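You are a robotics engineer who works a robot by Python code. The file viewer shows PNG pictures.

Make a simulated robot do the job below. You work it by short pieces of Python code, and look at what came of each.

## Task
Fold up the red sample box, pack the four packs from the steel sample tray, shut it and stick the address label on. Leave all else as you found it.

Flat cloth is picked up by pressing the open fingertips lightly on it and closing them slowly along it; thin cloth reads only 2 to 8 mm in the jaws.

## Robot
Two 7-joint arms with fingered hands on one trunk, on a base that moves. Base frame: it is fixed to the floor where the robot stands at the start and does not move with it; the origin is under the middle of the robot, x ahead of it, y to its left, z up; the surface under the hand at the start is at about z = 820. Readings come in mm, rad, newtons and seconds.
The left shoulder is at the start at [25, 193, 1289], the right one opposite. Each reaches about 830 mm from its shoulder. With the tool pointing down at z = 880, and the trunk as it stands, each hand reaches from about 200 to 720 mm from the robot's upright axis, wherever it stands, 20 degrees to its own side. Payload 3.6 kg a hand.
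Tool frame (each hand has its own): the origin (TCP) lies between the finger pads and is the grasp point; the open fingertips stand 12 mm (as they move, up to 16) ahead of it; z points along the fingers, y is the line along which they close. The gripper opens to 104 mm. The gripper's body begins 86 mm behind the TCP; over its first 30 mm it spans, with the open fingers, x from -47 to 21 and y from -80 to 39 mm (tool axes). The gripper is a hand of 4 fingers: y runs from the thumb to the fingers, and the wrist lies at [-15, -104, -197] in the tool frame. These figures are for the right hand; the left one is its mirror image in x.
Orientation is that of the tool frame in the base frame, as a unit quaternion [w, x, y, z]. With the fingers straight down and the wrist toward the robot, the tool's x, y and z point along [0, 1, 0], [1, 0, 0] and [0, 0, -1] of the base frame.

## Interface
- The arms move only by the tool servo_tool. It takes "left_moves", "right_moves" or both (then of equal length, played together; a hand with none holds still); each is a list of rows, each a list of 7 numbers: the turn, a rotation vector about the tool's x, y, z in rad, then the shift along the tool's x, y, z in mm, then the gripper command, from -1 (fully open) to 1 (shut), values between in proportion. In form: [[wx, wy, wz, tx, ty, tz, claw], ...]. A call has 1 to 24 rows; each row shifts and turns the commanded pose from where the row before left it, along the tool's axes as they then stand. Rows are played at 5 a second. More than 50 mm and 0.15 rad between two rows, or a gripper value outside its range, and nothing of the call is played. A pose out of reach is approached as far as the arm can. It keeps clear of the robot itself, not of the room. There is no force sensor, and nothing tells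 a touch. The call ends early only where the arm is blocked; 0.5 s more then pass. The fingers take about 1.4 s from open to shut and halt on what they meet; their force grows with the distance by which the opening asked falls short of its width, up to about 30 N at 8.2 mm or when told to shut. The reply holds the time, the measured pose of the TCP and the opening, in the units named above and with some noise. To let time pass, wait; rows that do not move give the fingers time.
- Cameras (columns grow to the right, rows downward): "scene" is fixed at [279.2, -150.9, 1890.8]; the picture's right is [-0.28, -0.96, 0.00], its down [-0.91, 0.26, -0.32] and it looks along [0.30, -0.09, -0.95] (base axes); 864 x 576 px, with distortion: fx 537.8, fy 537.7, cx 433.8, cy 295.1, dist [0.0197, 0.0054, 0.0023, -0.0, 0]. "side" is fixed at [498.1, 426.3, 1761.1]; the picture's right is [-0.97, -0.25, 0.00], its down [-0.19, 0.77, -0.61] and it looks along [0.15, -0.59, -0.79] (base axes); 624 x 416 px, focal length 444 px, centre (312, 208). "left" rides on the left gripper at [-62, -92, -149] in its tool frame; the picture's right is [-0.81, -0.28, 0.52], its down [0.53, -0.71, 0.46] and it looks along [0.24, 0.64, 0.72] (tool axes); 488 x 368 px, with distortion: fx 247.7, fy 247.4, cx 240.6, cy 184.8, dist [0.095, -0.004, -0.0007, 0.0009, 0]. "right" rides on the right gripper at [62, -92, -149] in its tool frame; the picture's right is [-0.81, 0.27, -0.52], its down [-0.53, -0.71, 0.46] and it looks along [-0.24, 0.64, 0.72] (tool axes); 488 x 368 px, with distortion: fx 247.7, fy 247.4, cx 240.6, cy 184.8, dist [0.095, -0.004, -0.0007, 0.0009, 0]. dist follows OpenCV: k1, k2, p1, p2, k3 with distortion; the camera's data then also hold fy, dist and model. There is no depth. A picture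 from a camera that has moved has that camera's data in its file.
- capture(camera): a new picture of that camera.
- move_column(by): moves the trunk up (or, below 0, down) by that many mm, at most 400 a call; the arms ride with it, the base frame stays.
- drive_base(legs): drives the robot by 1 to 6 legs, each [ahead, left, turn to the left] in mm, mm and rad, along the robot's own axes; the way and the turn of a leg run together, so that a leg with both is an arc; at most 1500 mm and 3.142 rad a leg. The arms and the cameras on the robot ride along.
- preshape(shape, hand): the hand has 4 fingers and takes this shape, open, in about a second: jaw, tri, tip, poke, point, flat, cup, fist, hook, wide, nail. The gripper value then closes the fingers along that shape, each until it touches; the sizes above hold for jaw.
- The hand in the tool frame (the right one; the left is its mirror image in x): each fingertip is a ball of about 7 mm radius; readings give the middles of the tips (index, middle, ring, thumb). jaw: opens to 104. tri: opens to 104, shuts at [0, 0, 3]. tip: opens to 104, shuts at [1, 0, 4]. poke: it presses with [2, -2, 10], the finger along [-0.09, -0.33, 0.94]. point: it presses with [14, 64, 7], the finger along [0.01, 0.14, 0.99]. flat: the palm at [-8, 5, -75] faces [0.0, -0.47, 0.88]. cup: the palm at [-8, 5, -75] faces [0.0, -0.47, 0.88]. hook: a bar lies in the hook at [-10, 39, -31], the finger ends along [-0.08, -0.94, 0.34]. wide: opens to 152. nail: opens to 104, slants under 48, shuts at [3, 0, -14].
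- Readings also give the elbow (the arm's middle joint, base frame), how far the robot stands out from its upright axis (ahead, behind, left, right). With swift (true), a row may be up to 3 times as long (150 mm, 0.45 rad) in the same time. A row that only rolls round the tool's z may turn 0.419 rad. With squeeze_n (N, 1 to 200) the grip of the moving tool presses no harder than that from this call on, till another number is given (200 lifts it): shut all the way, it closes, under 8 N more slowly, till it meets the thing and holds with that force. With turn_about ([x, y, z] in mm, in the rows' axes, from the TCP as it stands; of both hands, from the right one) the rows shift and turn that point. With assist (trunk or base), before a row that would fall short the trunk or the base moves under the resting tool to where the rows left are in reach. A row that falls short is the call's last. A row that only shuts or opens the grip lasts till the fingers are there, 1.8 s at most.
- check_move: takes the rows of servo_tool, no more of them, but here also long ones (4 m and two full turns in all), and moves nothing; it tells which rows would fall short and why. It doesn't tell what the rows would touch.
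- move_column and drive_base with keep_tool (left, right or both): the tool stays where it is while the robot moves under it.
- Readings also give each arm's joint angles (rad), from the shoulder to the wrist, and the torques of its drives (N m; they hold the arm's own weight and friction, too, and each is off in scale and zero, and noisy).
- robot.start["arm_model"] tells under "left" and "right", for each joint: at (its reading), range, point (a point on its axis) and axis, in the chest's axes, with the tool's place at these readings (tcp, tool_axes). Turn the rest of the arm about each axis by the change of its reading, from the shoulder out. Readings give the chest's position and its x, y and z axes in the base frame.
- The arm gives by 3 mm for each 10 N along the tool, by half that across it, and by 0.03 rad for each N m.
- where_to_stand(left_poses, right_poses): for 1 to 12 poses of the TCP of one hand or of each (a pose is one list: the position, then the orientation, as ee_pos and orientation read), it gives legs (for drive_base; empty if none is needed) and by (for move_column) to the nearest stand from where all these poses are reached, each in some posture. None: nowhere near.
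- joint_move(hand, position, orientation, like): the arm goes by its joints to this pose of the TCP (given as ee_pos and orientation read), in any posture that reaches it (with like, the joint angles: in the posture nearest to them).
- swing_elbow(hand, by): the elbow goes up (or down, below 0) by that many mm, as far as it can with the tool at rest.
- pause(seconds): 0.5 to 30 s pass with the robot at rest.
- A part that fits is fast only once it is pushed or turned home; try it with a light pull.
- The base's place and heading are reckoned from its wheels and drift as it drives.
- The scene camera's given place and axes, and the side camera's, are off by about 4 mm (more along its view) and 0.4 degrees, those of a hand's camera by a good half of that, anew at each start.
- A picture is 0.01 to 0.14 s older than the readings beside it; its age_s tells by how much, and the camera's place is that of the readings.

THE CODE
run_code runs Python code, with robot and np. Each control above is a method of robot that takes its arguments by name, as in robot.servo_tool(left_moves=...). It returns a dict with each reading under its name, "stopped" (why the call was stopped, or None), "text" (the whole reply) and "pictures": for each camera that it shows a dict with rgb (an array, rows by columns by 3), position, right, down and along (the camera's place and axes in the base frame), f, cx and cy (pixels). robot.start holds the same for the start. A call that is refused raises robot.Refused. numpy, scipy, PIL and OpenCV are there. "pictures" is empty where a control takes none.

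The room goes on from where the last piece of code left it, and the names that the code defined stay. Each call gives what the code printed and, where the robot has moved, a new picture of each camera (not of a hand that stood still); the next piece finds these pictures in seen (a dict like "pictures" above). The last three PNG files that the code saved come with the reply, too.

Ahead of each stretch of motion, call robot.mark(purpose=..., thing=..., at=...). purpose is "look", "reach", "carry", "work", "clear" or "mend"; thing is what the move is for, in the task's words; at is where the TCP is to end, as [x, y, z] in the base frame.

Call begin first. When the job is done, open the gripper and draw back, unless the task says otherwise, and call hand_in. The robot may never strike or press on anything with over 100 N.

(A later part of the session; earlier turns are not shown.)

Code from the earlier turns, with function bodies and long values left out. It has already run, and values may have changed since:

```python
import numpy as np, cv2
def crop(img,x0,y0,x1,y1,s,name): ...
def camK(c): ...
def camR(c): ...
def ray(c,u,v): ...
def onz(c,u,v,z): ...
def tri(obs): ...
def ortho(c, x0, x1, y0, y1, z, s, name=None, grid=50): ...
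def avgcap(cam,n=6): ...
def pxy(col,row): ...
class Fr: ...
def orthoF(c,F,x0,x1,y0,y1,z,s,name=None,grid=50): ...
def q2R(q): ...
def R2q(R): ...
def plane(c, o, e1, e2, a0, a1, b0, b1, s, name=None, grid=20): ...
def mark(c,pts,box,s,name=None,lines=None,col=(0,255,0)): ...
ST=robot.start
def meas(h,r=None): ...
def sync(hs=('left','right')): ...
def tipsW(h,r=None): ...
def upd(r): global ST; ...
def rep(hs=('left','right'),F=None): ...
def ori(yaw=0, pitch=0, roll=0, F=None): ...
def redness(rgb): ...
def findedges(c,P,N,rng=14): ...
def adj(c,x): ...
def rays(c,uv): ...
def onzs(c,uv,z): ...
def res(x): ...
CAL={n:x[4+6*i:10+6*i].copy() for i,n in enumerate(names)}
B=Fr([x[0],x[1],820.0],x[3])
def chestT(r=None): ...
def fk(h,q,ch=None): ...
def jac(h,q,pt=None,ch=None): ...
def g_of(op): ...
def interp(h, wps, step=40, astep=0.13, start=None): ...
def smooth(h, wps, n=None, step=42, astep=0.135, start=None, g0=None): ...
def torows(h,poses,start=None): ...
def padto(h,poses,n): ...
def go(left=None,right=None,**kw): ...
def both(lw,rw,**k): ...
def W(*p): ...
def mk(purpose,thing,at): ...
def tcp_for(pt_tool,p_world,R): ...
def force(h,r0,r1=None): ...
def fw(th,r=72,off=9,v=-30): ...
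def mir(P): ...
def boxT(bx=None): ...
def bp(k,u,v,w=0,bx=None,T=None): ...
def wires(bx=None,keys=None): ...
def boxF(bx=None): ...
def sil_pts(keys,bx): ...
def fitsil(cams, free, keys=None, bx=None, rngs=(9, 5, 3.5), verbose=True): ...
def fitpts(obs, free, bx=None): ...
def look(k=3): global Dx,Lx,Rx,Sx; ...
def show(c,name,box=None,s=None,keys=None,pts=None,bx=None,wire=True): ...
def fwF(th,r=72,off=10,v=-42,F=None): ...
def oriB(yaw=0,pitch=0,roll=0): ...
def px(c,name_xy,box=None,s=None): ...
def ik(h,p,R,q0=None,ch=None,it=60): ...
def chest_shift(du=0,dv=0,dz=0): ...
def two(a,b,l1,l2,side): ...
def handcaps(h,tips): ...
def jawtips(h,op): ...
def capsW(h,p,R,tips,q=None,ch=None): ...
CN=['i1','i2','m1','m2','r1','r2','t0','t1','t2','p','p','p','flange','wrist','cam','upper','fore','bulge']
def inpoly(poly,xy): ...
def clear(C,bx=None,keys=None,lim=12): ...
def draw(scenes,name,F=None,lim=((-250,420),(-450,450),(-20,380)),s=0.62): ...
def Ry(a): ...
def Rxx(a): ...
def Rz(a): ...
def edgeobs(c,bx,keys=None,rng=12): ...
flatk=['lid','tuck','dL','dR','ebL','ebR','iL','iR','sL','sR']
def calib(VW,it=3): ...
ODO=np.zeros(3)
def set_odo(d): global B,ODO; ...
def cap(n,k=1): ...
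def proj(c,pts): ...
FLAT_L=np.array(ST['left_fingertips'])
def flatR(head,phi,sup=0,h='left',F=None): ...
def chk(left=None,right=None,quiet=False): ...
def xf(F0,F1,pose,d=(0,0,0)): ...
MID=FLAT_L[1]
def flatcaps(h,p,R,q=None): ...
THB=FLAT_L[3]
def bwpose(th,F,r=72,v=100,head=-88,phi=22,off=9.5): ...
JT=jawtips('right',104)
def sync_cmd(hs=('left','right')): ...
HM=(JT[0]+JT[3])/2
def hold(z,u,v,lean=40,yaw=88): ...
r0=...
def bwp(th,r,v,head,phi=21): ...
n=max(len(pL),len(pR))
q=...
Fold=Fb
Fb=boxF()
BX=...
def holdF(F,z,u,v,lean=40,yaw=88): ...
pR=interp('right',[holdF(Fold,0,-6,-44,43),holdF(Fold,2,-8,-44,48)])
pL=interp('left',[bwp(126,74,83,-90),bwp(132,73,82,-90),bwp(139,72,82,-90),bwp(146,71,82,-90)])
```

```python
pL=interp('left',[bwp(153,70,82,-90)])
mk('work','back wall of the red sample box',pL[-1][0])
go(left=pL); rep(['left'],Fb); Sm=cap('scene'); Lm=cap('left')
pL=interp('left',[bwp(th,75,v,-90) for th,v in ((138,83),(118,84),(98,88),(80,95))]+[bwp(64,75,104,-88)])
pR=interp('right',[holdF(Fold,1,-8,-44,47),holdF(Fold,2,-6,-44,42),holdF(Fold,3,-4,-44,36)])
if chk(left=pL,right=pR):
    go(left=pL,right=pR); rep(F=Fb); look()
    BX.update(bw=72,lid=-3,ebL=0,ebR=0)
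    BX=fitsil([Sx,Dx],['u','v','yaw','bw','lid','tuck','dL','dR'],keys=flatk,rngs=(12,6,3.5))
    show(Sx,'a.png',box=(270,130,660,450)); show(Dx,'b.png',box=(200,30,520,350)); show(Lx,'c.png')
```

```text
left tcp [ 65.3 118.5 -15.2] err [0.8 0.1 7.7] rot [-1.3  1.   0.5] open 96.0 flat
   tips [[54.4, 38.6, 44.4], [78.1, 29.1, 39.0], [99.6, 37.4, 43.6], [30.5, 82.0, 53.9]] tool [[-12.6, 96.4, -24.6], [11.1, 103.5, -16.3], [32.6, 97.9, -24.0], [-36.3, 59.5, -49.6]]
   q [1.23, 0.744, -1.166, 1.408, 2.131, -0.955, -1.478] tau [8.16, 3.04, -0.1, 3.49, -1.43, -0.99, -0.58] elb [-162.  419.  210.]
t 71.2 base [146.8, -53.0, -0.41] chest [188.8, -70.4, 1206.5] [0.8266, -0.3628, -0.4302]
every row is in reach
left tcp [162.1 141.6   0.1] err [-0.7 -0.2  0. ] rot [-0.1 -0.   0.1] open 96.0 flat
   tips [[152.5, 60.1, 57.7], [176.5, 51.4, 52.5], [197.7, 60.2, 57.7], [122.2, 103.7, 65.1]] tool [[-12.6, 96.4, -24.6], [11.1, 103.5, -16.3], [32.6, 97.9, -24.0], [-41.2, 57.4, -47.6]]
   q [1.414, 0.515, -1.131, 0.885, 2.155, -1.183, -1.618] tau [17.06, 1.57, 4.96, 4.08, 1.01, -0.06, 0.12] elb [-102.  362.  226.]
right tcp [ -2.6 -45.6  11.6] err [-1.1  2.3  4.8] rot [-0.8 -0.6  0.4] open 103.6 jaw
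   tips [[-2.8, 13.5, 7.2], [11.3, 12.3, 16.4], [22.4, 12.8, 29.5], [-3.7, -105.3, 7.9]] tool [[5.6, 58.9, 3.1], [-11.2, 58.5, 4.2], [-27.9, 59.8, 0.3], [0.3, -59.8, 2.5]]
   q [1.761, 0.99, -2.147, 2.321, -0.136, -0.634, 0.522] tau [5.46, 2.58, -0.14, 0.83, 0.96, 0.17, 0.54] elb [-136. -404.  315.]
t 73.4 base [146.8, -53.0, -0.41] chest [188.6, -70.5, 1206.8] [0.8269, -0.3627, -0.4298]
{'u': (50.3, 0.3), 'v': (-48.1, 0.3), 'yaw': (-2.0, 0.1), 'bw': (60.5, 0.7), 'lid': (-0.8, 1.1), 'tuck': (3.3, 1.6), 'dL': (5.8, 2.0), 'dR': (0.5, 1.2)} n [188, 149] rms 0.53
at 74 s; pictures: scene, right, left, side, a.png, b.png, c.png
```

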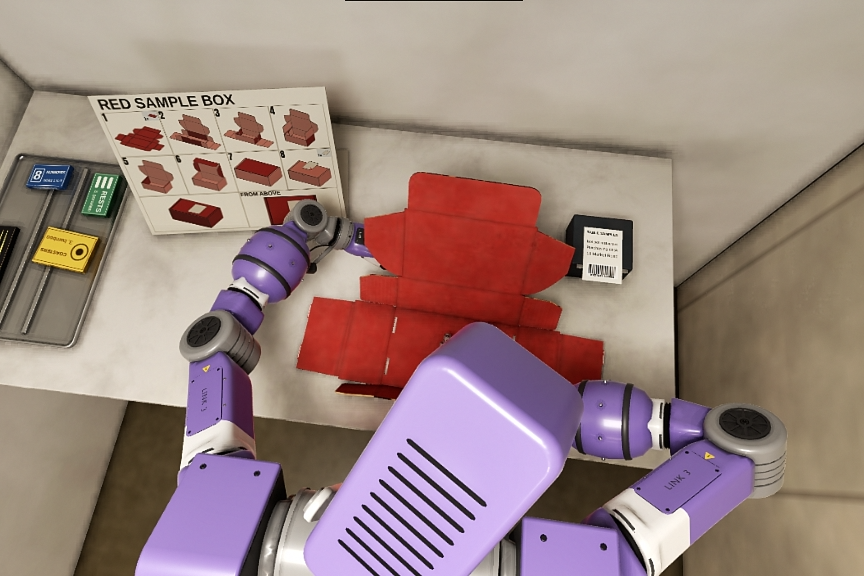

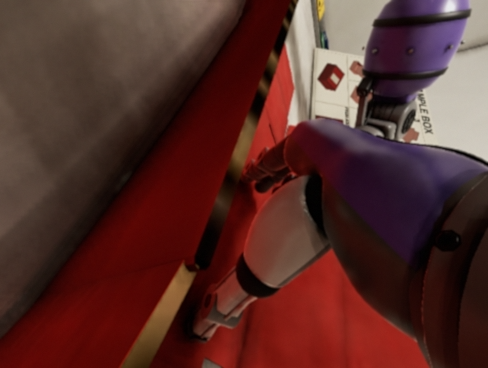

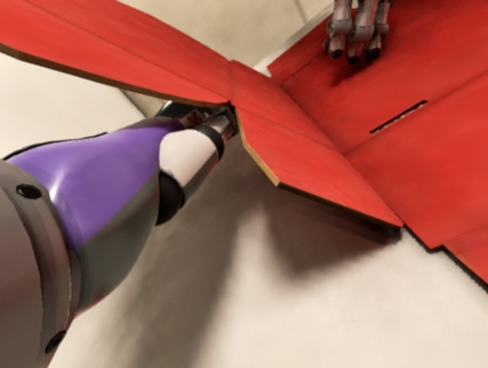

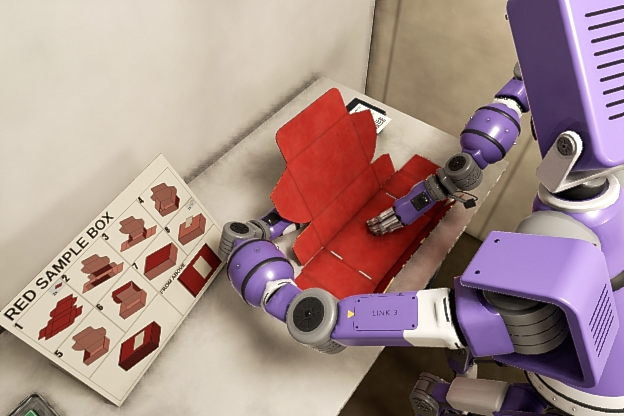

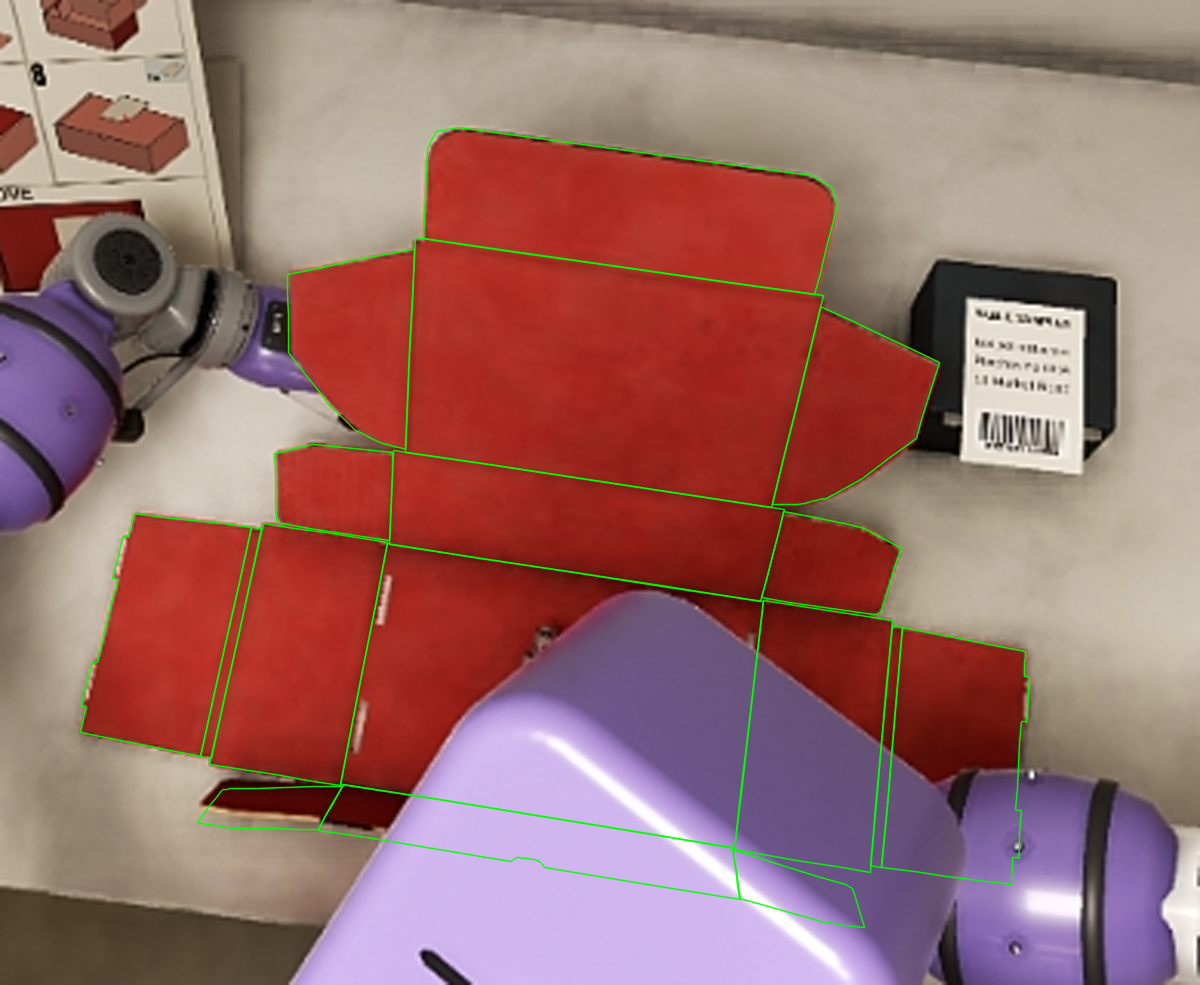

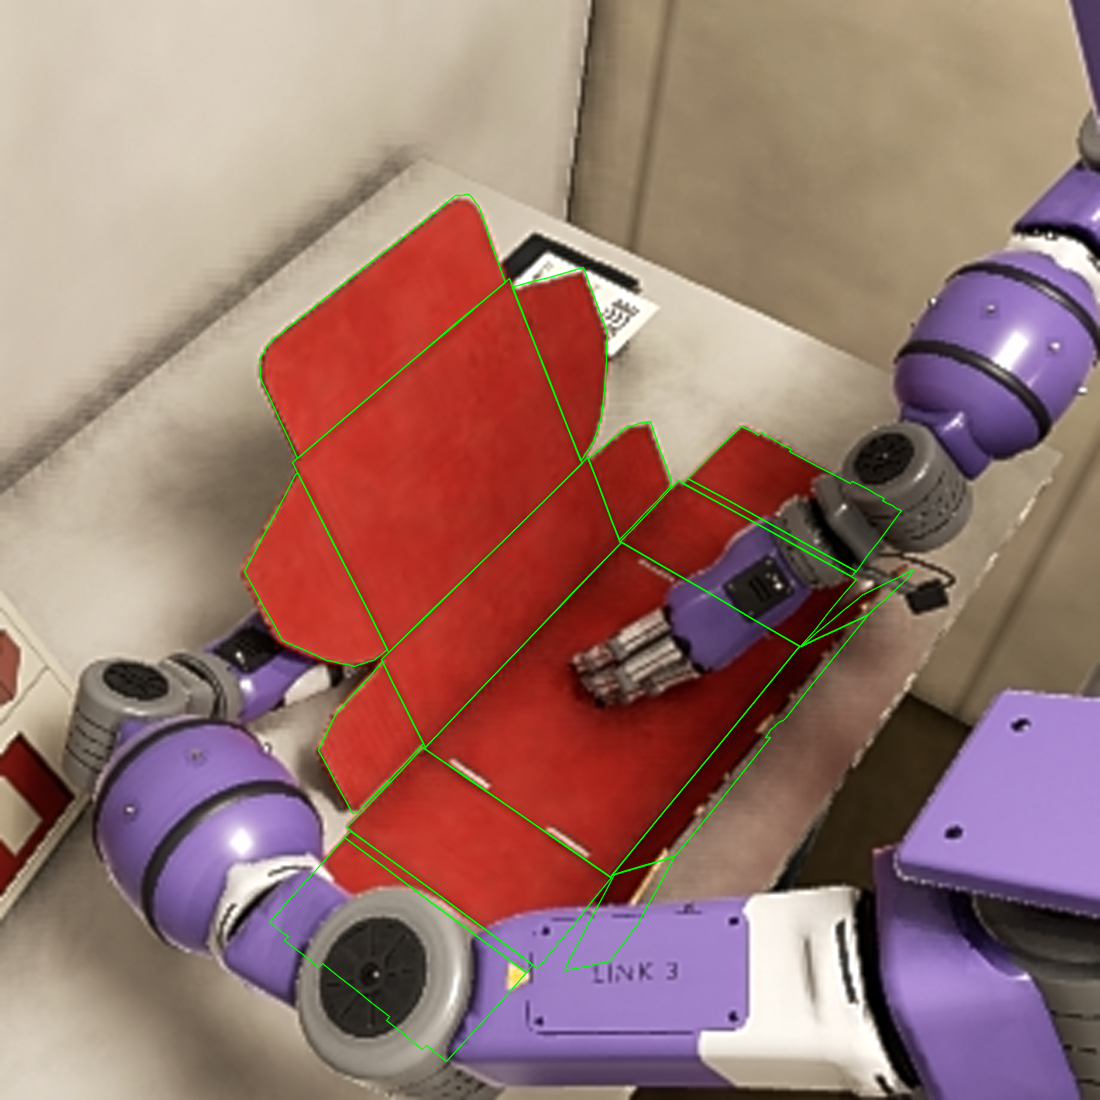

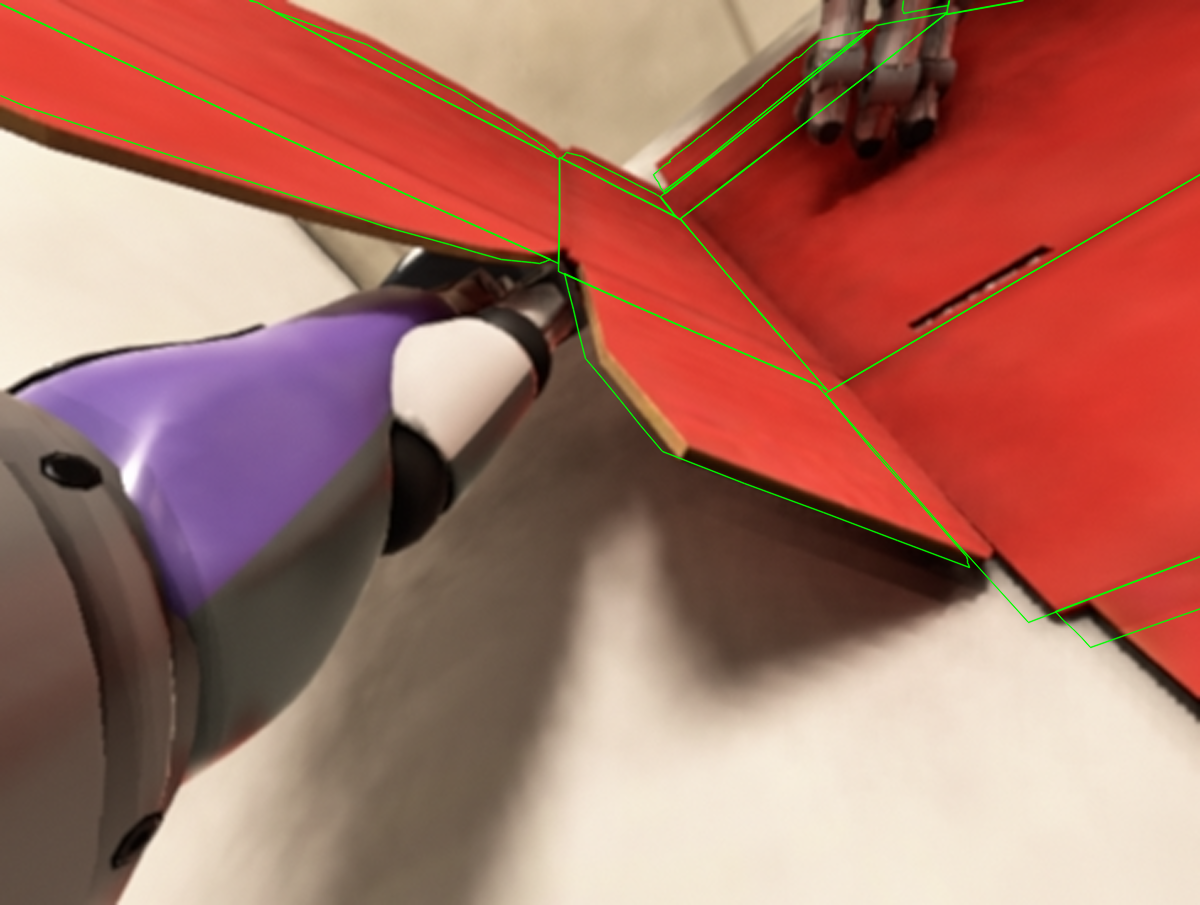

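```python
Fb=boxF()
pL=interp('left',[bwp(th,75,v,-90) for th,v in ((80,98),(98,90),(114,86))])
pR=interp('right',[holdF(Fold,0,-4,-44,36)])
mk('work','back wall of the red sample box',pL[-1][0])
go(left=pL,right=pR); Sa=cap('scene'); La=cap('left'); r1=ST; rep(['left'],Fb)
upd(robot.pause(seconds=10)); rep(['left'],Fb); Sb=cap('scene')
pL=interp('left',[bwp(th,75,v,hd_) for th,v,hd_ in ((96,90,-90),(78,98,-89),(60,108,-86))])
go(left=pL); rep(F=Fb); look()
BX.update(bw=68)
BX=fitsil([Sx,Dx],['u','v','yaw','bw','lid'],keys=flatk,rngs=(20,12,6,3.5))
show(Sx,'a.png',box=(270,130,660,450)); show(Sb,'b.png',box=(270,130,660,450),bx=dict(BX,bw=110))
```

```text
left tcp [100.6 122.5   9.5] err [-0.2  0.1  0.3] rot [ 0.1 -0.1  0.4] open 96.0 flat
   tips [[88.5, 41.1, 66.8], [112.3, 31.7, 61.6], [133.7, 39.9, 66.9], [61.8, 85.0, 73.8]] tool [[-12.6, 96.4, -24.6], [11.1, 103.5, -16.3], [32.6, 97.9, -24.0], [-39.0, 57.7, -46.9]]
   q [1.318, 0.712, -1.169, 1.347, 2.117, -1.002, -1.44] tau [14.26, 2.81, 6.27, 3.97, 0.9, -0.32, 0.08] elb [-138.  414.  225.]
t 74.6 base [146.8, -53.0, -0.41] chest [187.8, -69.7, 1207.1] [0.8272, -0.363, -0.4289]
left tcp [100.  121.7   8.9] err [-0.8 -0.7 -0.3] rot [ 0.  -0.1  0.2] open 96.0 flat
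   tips [[87.6, 40.5, 66.4], [111.4, 30.4, 62.4], [132.8, 39.0, 66.4], [62.7, 83.9, 73.7]] tool [[-12.6, 96.4, -24.6], [11.1, 104.4, -17.2], [32.6, 97.9, -24.0], [-37.4, 58.4, -47.1]]
   q [1.318, 0.71, -1.169, 1.342, 2.119, -1.005, -1.443] tau [14.4, 3.07, 5.85, 5.13, 0.76, -0.35, 0.06] elb [-137.  412.  223.]
t 84.6 base [146.8, -53.0, -0.41] chest [187.8, -69.7, 1207.1] [0.8272, -0.363, -0.4289]
left tcp [165.7 146.1  -1.7] err [-0.  -1.1  1.3] rot [-0.4  0.1 -0.3] open 96.0 flat
   tips [[158.5, 64.7, 56.4], [182.7, 56.1, 52.4], [203.7, 66.0, 56.3], [127.3, 107.9, 64.0]] tool [[-12.6, 96.4, -24.6], [11.1, 104.4, -17.2], [32.6, 97.9, -24.0], [-40.9, 57.2, -48.1]]
   q [1.389, 0.531, -1.103, 0.899, 2.145, -1.164, -1.602] tau [16.26, 2.88, 5.01, 3.69, 0.94, 0.02, 0.18] elb [-100.  368.  224.]
right tcp [  0.6 -44.2  12.8] err [-0.7  3.5  9. ] rot [-0.  -0.8  0.3] open 96.7 jaw
   tips [[-0.0, 12.1, 9.1], [14.9, 13.5, 18.4], [25.9, 13.7, 31.6], [-1.5, -104.2, 9.2]] tool [[6.2, 56.1, 2.7], [-11.2, 58.5, 4.2], [-27.9, 59.8, 0.3], [0.2, -60.1, 1.5]]
   q [1.747, 0.991, -2.138, 2.318, -0.15, -0.625, 0.532] tau [3.82, 2.98, -2.14, -1.52, 1.53, -0.46, 0.4] elb [-137. -407.  316.]
t 86.0 base [146.8, -53.0, -0.41] chest [187.9, -69.6, 1207.1] [0.8273, -0.3629, -0.4289]
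{'u': (50.3, 0.3), 'v': (-48.3, 0.3), 'yaw': (-1.9, 0.1), 'bw': (58.0, 0.6), 'lid': (-0.6, 0.8)} n [182, 141] rms 0.52
at 86 s; pictures: scene, left, side, a.png, b.png
```

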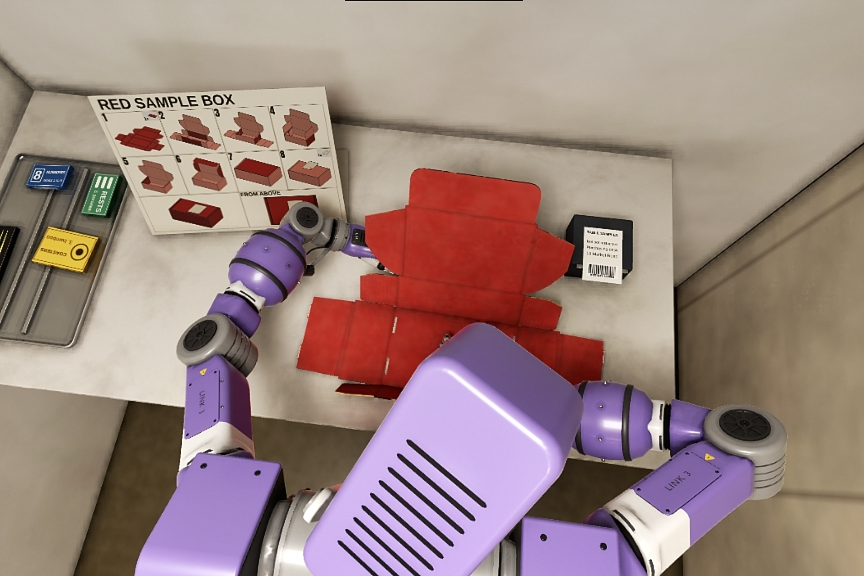

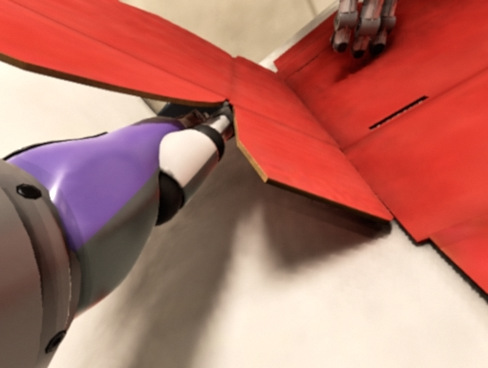

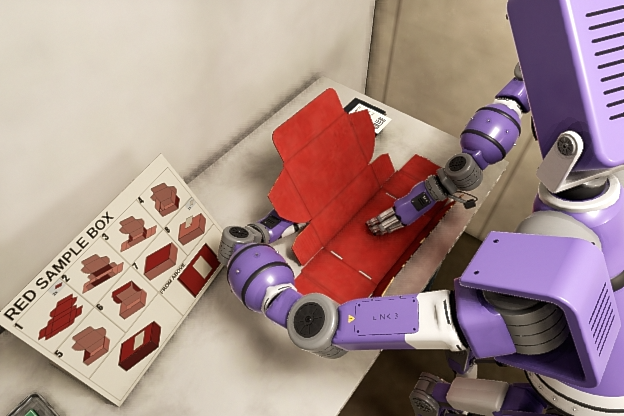

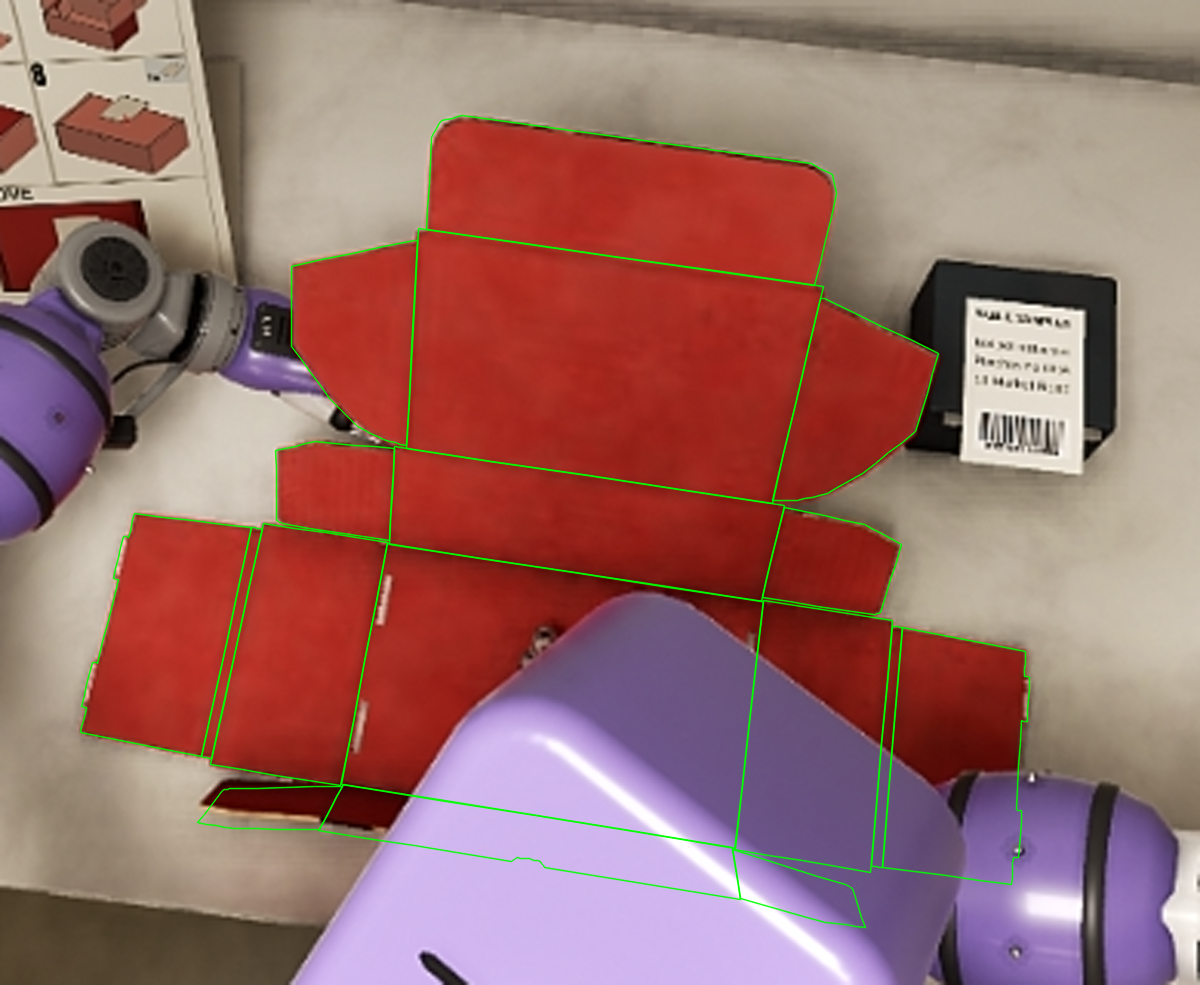

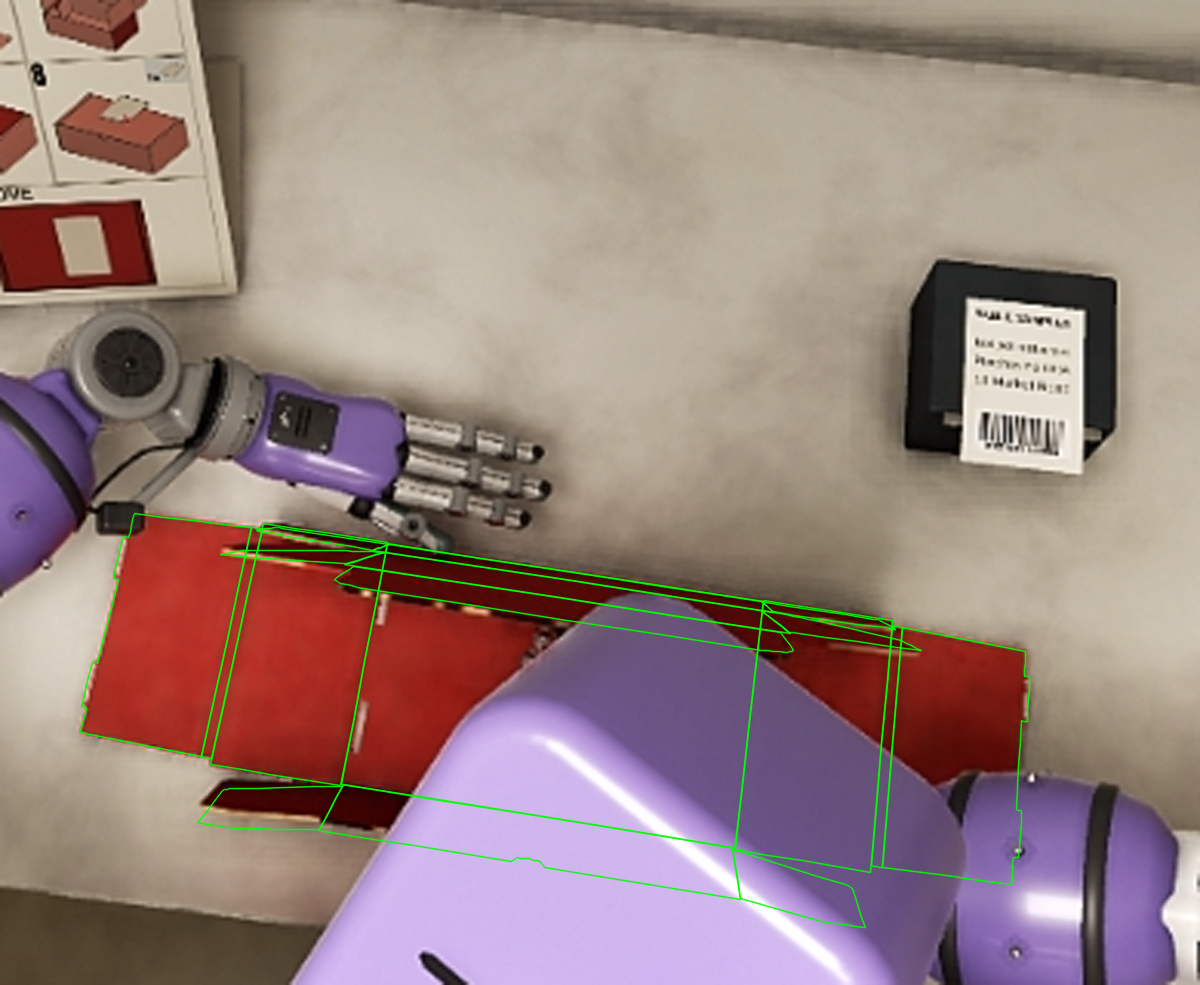

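```python
BX.update(fw=70,efL=-10,efR=-9,ebL=0,ebR=0,tuck=0,dL=0,dR=0)
def earplace(h,key,bx,a,b,R,capf,fingers=(1,3,5)):
    # put the hand so its first-touching fingertip meets the ear's outer face at (a,b)
    s=1 if key[-1]=='L' else -1; f=1 if key[1]=='b' else -1
    Rp_,tp=boxT(bx)[key]; P=Rp_@np.array([f*(82+a),s*(126+b),0])+tp; n=-Rp_[:,2]
    C=capf(h,np.zeros(3),R); tips=np.array([C[i][1] for i in fingers]); d=tips@n
    w=np.exp(-(d-d.min())/2.5); w/=w.sum(); t=w@tips; t=t+n*(d.min()-t@n)
    return P+n*9.0-t
def earpath(h,key,spec,F):
    out=[];bs=[]; wk='bw' if key[1]=='b' else 'fw'
    for eps,th,a,b,head in spec:
        bx=dict(BX,**{key:eps,wk:th}); R=flatR(head,21,0,h,F); out.append((earplace(h,key,bx,a,b,R,flatcaps),R,None)); bs.append(bx)
    return out,bs
Fb=boxF()
specB=[(-2,54,34,62,-84),(14,64,36,62,-86),(36,70,40,62,-88),(60,72,42,62,-86),(84,70,42,62,-80),(106,66,40,60,-72),(126,62,36,58,-65),(143,58,34,56,-60)]
wB,bB=earpath('left','ebL',specB,Fb)
specF=[(-14,70,40,62,-92),(10,76,40,62,-92),(36,80,40,62,-92),(62,80,40,62,-94),(86,78,40,62,-98),(108,74,38,60,-102),(128,68,34,58,-106),(143,64,32,56,-108)]
wF,bF=earpath('left','efL',specF,Fb)
q=None; CR=capsW('right',*meas('right'),JT,ST['right_joint angles'])
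def handgap(C1,C2):
    m=(1e9,)
    for n1,(a,b,r) in zip(CN,C1):
        for n2,(c,d,r2) in zip(CN,C2):
            dd=np.linalg.norm(np.linspace(a,b,7)[:,None]-np.linspace(c,d,7)[None],axis=2).min()-r-r2
            if dd<m[0]: m=(round(float(dd)),n1,n2)
    return m
sc_=[]
for i,((p,R,g),bx) in enumerate(zip(wB+wF,bB+bF)):
    if i>=8: bx=dict(bx,bw=52,ebL=72)
    q,e=ik('left',p,R,q); C=flatcaps('left',p,R,q)
    print(i,round(e,1),q[3].round(2),Fb.l(p+R@MID).round(0),clear(C,bx,lim=5),handgap(C,CR))
    if i in (0,7,15): sc_.append((bx,[C,CR]))
draw(sc_,'a.png')
```

```text
0 0.0 0.95 [134. 178.  25.] {'ebL/i2': -5} (178, 'i2', 'r2')
1 0.0 1.07 [115. 178.  39.] {'ebL/i2': -1} (170, 'i2', 'r2')
2 0.0 1.22 [ 90. 171.  51.] {'ebL/i2': 0} (154, 'm2', 'r2')
3 0.0 1.45 [ 63. 159.  58.] {'ebL/i2': 0, 'ebL/m2': 1} (135, 'm2', 'r2')
4 0.0 1.7 [ 42. 141.  62.] {'ebL/m2': -1} (115, 'm2', 'r2')
5 0.0 1.87 [ 43. 118.  63.] {'ebL/m2': -1} (92, 'i2', 'm1')
6 0.0 1.97 [52. 99. 58.] {'ebL/m2': -1} (73, 'i2', 'r2')
7 0.0 2.02 [61. 82. 52.] {'ebL/m2': 0, 'ebL/r2': 2} (55, 'i2', 'r2')
8 0.0 1.92 [-142.  174.   29.] {'efL/r2': -7} (176, 'r2', 'i1')
9 0.0 1.87 [-114.  179.   39.] {'efL/r2': 0} (169, 'r2', 'i1')
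10 0.0 1.82 [-84. 172.  44.] {'efL/r2': 0} (151, 'm2', 'i1')
11 0.0 1.76 [-59. 157.  48.] {'efL/m2': 3, 'efL/r2': 0} (129, 'm2', 'm1')
12 0.0 1.65 [-33. 139.  53.] {'efL/m2': -1} (105, 'm2', 'm1')
13 0.0 1.64 [-35. 116.  55.] {'efL/m2': 0} (83, 'm2', 'm1')
14 0.0 1.64 [-43.  94.  53.] {'efL/i2': 3, 'efL/m2': -1} (62, 'r2', 'm1')
15 0.0 1.64 [-47.  75.  50.] {'efL/i2': -1, 'efL/m2': 2} (42, 'r2', 'm1')
at 86 s; pictures: a.png
```

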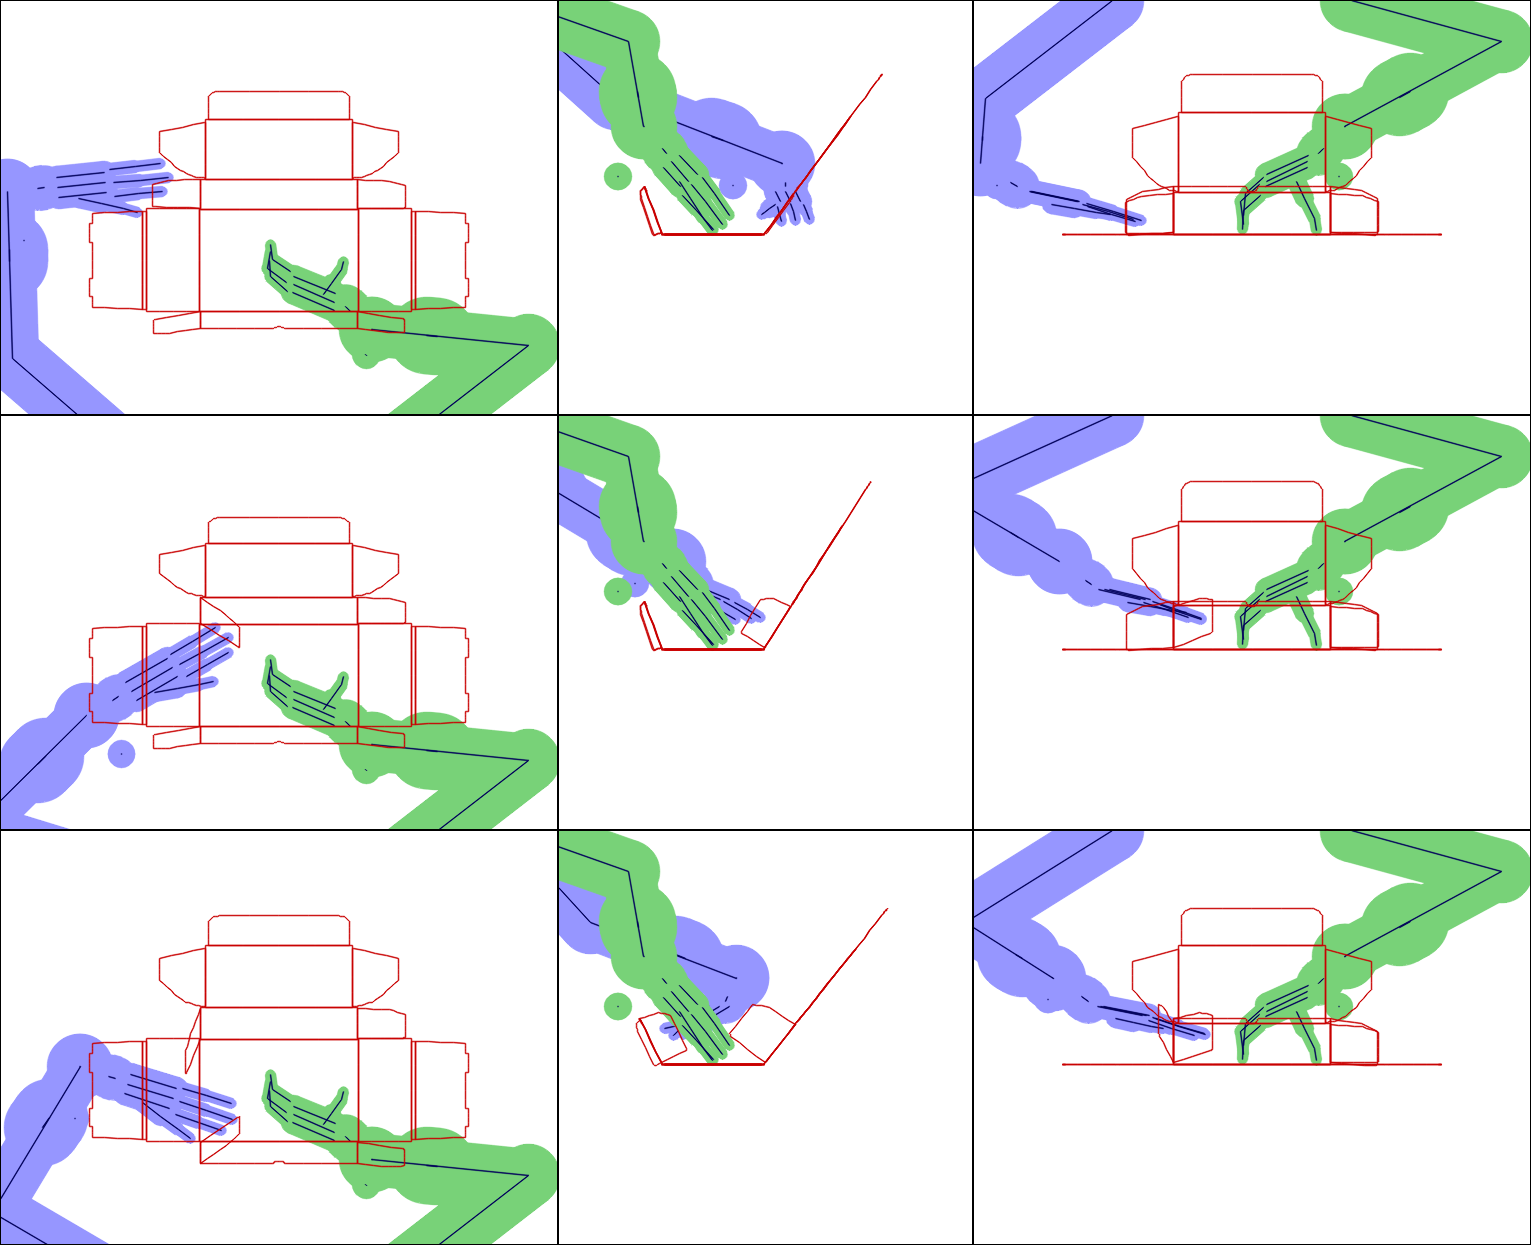

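```python
import inspect
look()
show(Sx,'s.png',box=(270,130,660,450),bx=BX)
show(Dx,'d.png',box=(200,30,520,350),bx=BX)
show(Lx,'l.png',bx=BX)
rep(('left','right'),boxF())
for w in wB+wF: print(boxF().l(w[0]).round(0), w[2:])
print(FLAT_L, MID, THB)
```

```text
left tcp [165.7 146.3  -1.7] err [-0.  -1.1  1.3] rot [-0.4  0.1 -0.3] open 96.0 flat
   tips [[158.5, 64.8, 56.4], [182.8, 56.2, 52.4], [203.7, 66.1, 56.3], [127.4, 108.0, 64.0]] tool [[-12.6, 96.4, -24.6], [11.1, 104.4, -17.2], [32.6, 97.9, -24.0], [-40.9, 57.2, -48.1]]
   q [1.389, 0.531, -1.103, 0.899, 2.145, -1.164, -1.602] tau [16.26, 2.88, 5.01, 3.69, 0.94, 0.02, 0.18] elb [-100.  368.  224.]
right tcp [  0.6 -44.   12.8] err [-0.7  3.5  9. ] rot [-0.  -0.8  0.3] open 96.7 jaw
   tips [[0.0, 12.3, 9.1], [14.9, 13.7, 18.4], [26.0, 13.9, 31.6], [-1.6, -104.0, 9.2]] tool [[6.2, 56.1, 2.7], [-11.2, 58.5, 4.2], [-27.9, 59.8, 0.3], [0.2, -60.1, 1.5]]
   q [1.747, 0.991, -2.138, 2.318, -0.15, -0.625, 0.532] tau [3.82, 2.98, -2.14, -1.52, 1.53, -0.46, 0.4] elb [-137. -406.  316.]
t 86.0 base [146.8, -53.0, -0.41] chest [187.9, -69.6, 1207.1] [0.8273, -0.3629, -0.4289]
[114. 269. -31.] (None,)
[ 98. 269. -17.] (None,)
[ 77. 263.  -4.] (None,)
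[ 46. 250.   2.] (None,)
[ 16. 230.   6.] (None,)
[  5. 203.   7.] (None,)
[  4. 178.   2.] (None,)
[  6. 157.  -4.] (None,)
[-149.  267.  -26.] (None,)
[-121.  272.  -16.] (None,)
[-91. 265. -11.] (None,)
[-63. 249.  -7.] (None,)
[-30. 232.  -2.] (None,)
[-25. 208.  -1.] (None,)
[-27. 186.  -3.] (None,)
[-28. 165.  -6.] (None,)
[[-11.5  94.2 -21. ]
 [ 10.1 106.  -18.7]
 [ 33.6  96.9 -24. ]
 [-40.6  57.2 -47.3]] [ 10.1 106.  -18.7] [-40.6  57.2 -47.3]
at 86 s; pictures: s.png, d.png, l.png
```

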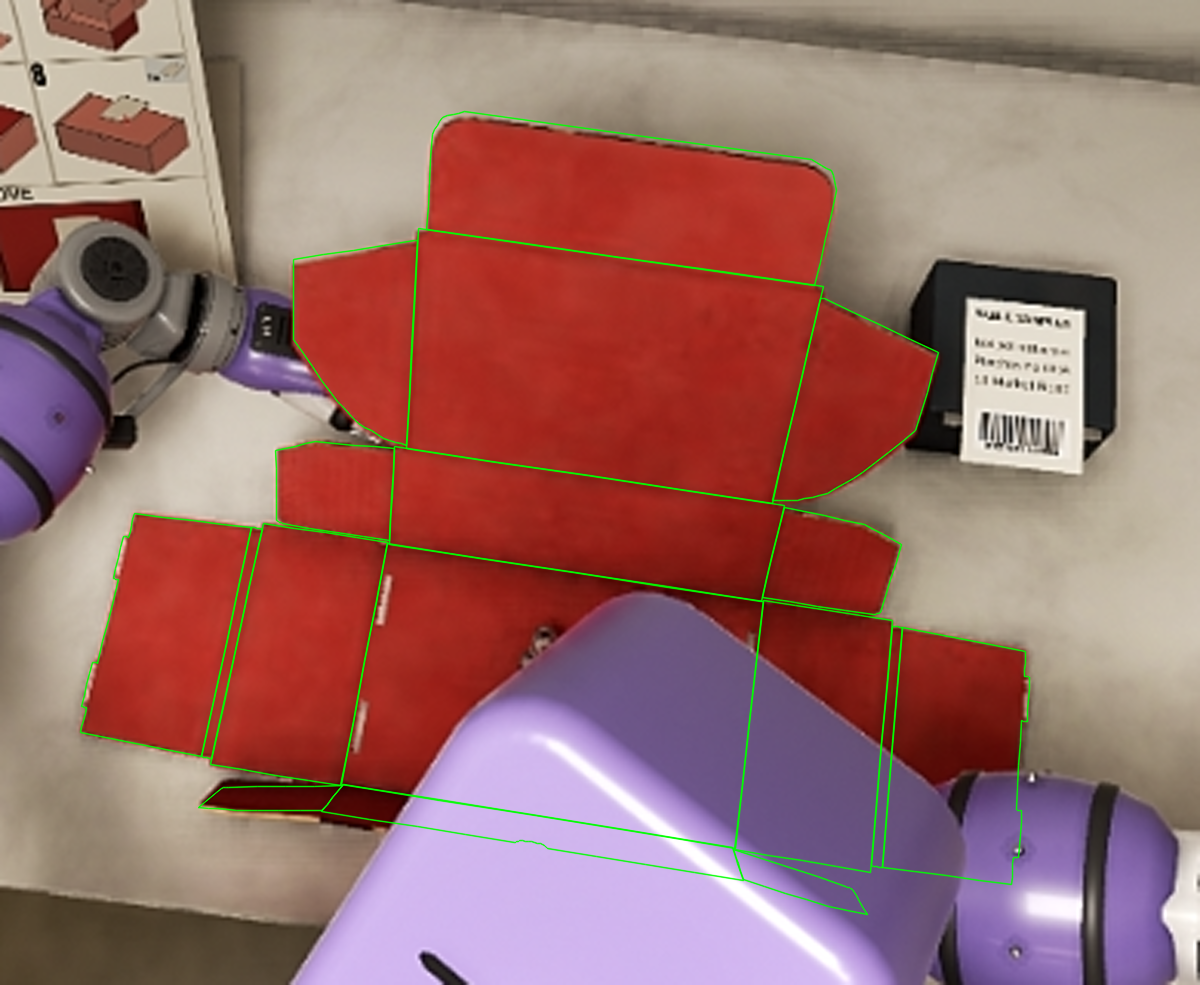

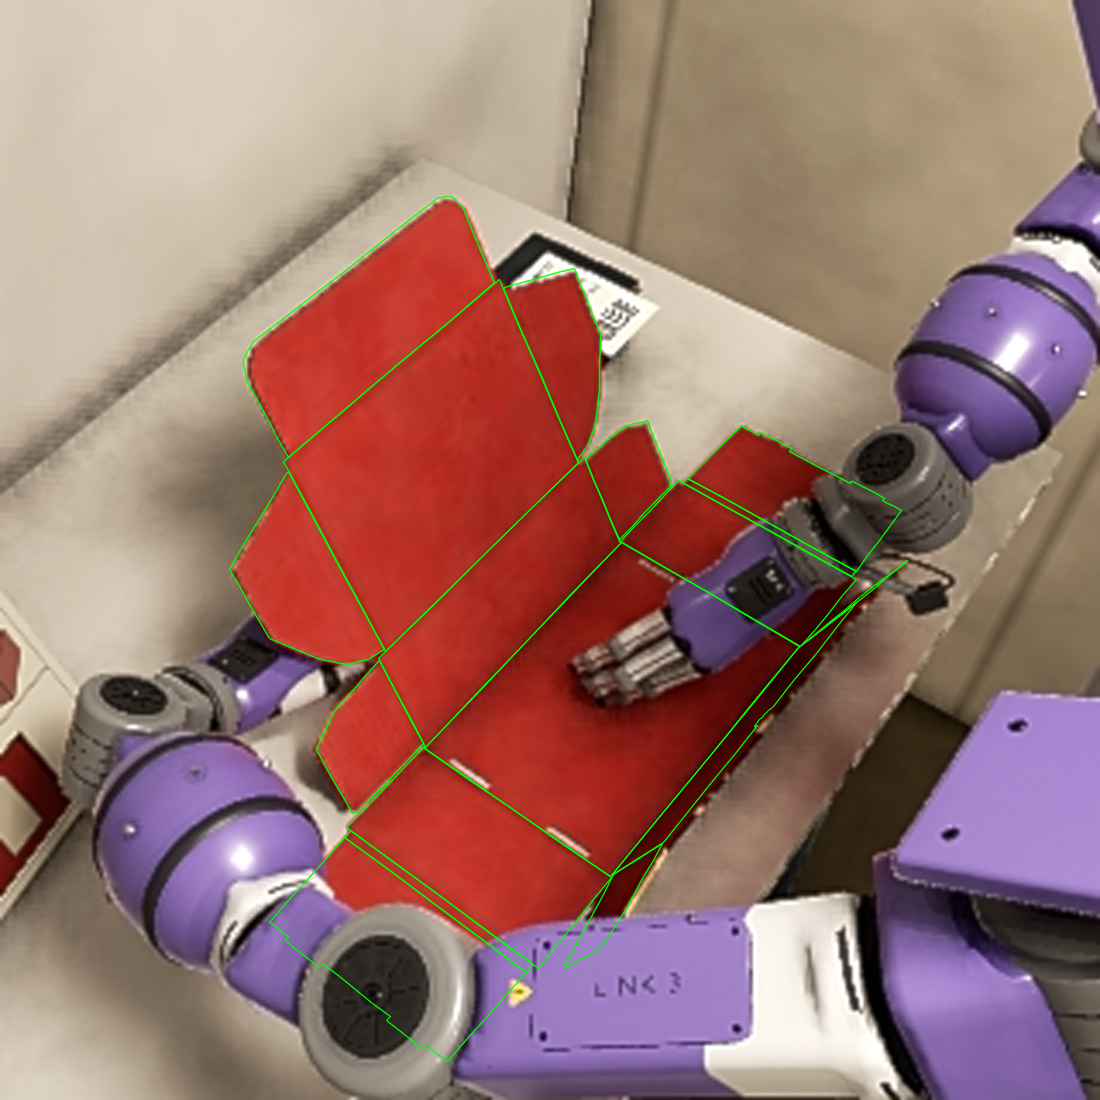

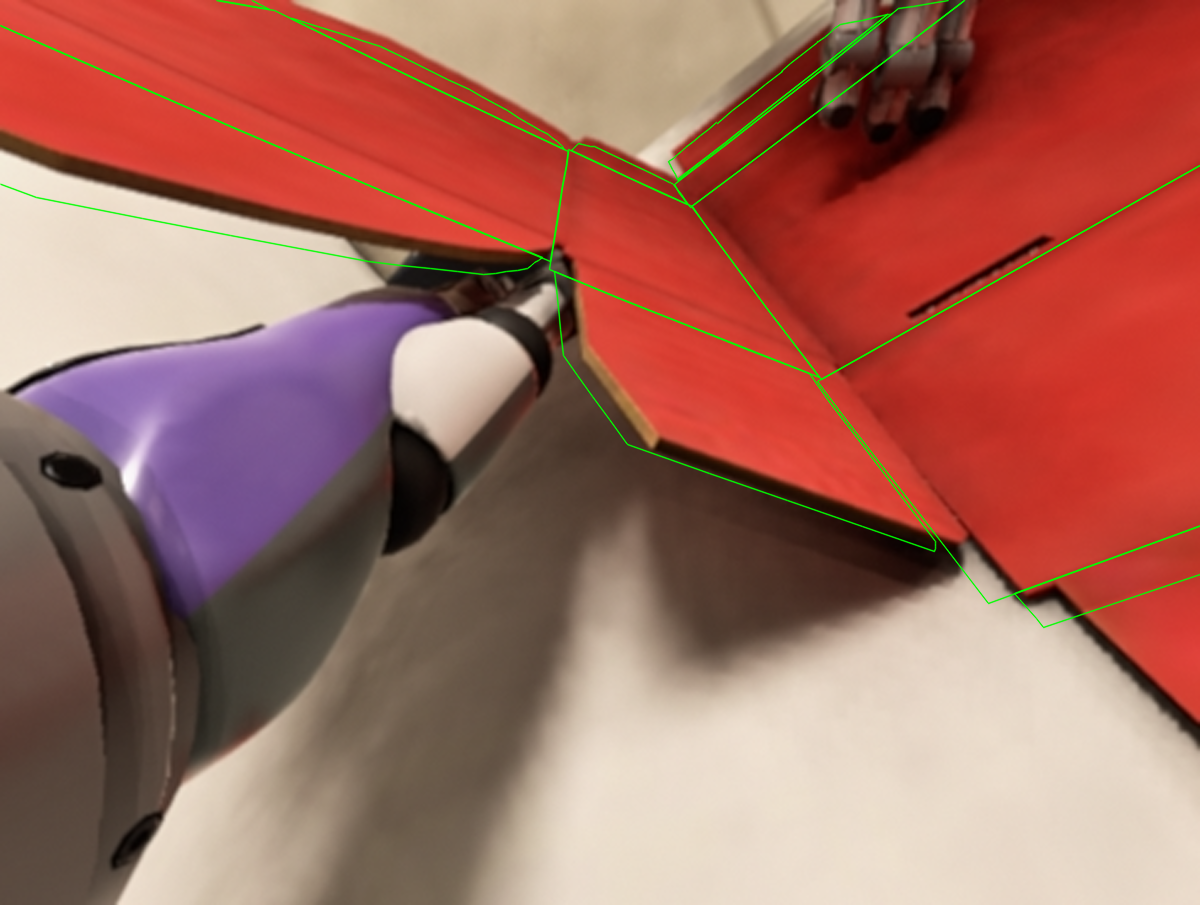

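```python
print(ODO, CAL)
show(Rx,'r.png',bx=BX)
```

```text
[ 2.276  6.363 -0.003] {'scene': array([ 0.431,  0.93 ,  0.563,  0.001,  0.005, -0.005]), 'side': array([-1.57 ,  0.029, -2.303,  0.003, -0.001, -0.004]), 'right': array([ 2.747,  1.397, -0.414, -0.007, -0.003,  0.002]), 'left': array([ 1.694,  0.58 , -5.47 ,  0.004,  0.004, -0.   ])}
at 86 s; pictures: r.png
```

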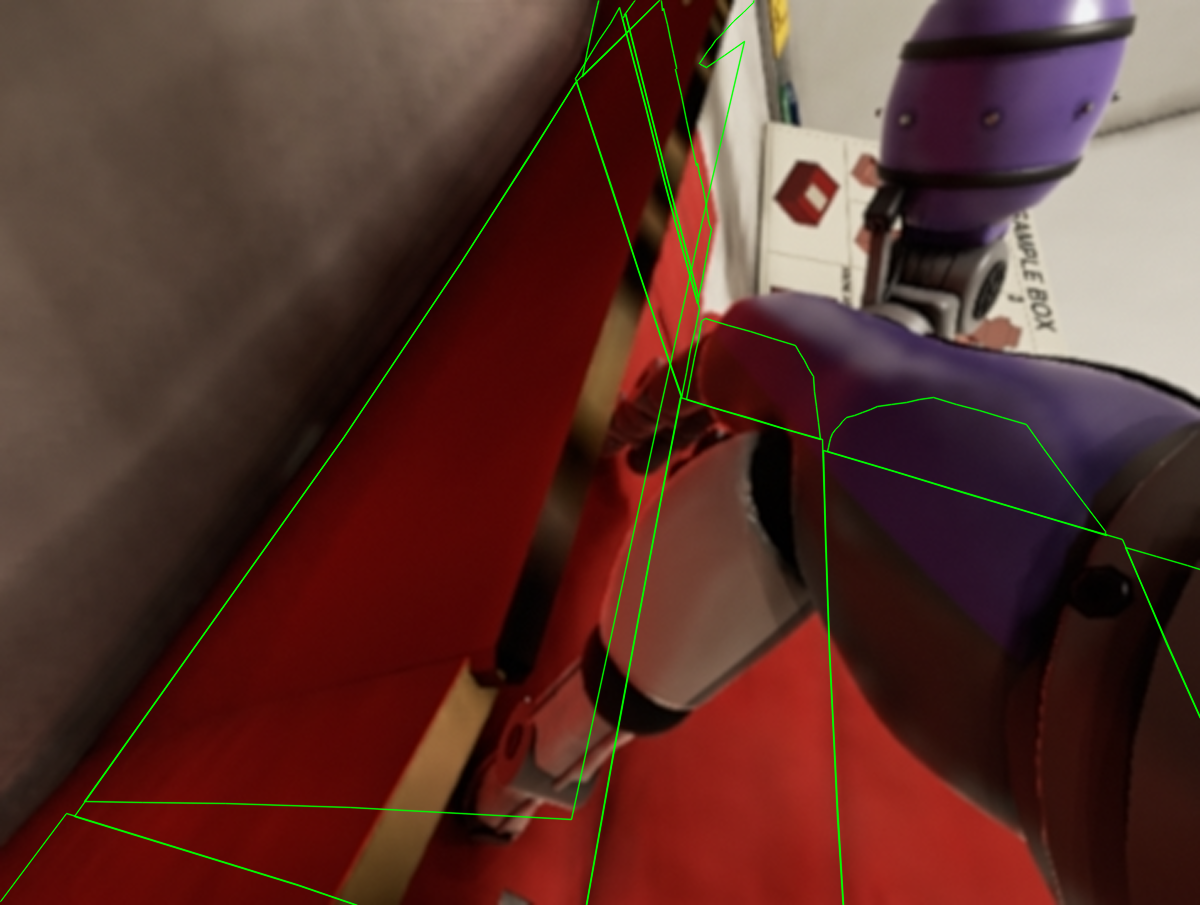

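```python
obs=[(Lx,'base',(61,122,1.5),px(Lx,(908,316))),(Lx,'base',(27,122,1.5),px(Lx,(1052,238))),(Lx,'ebL',(148,204,1.5),px(Lx,(659,435))),(Lx,'ebL',(86,204,1.5),px(Lx,(966,540))),(Lx,'ebL',(160,178,1.5),px(Lx,(587,345))),(Lx,'sL',(83,213.5,1.5),px(Lx,(1026,594))),(Lx,'sL',(79,213.5,1.5),px(Lx,(1056,586)))]
b1=fitpts(obs,['u','v','bw','z'])
b2=fitpts(obs,['u','v','bw'])
b3=fitpts(obs,['u','v','bw','z','yaw'])
show(Lx,'l.png',bx=b1)
```

```text
{'u': 45.3, 'v': -46.8, 'bw': 57.0, 'z': 0.9} [-1.4  1.2 -3.7  0.6 -1.1 -0.5  7.6  1.2 -0.6  0.1 -0.6 -0.5 -1.6 -1.4]
{'u': 45.4, 'v': -46.3, 'bw': 57.0} [-1.5  0.8 -3.6  0.1 -1.8 -0.8  7.7  1.2 -1.4 -0.3 -0.5 -0.4 -1.4 -1.4]
{'u': 42.1, 'v': -45.6, 'bw': 56.8, 'z': 0.6, 'yaw': -2.9} [ 0.6  0.6 -0.8  0.1 -1.4 -0.4  6.9  1.4  0.1  0.1 -1.9 -0.3 -2.9 -1.1]
at 86 s; pictures: l.png
```

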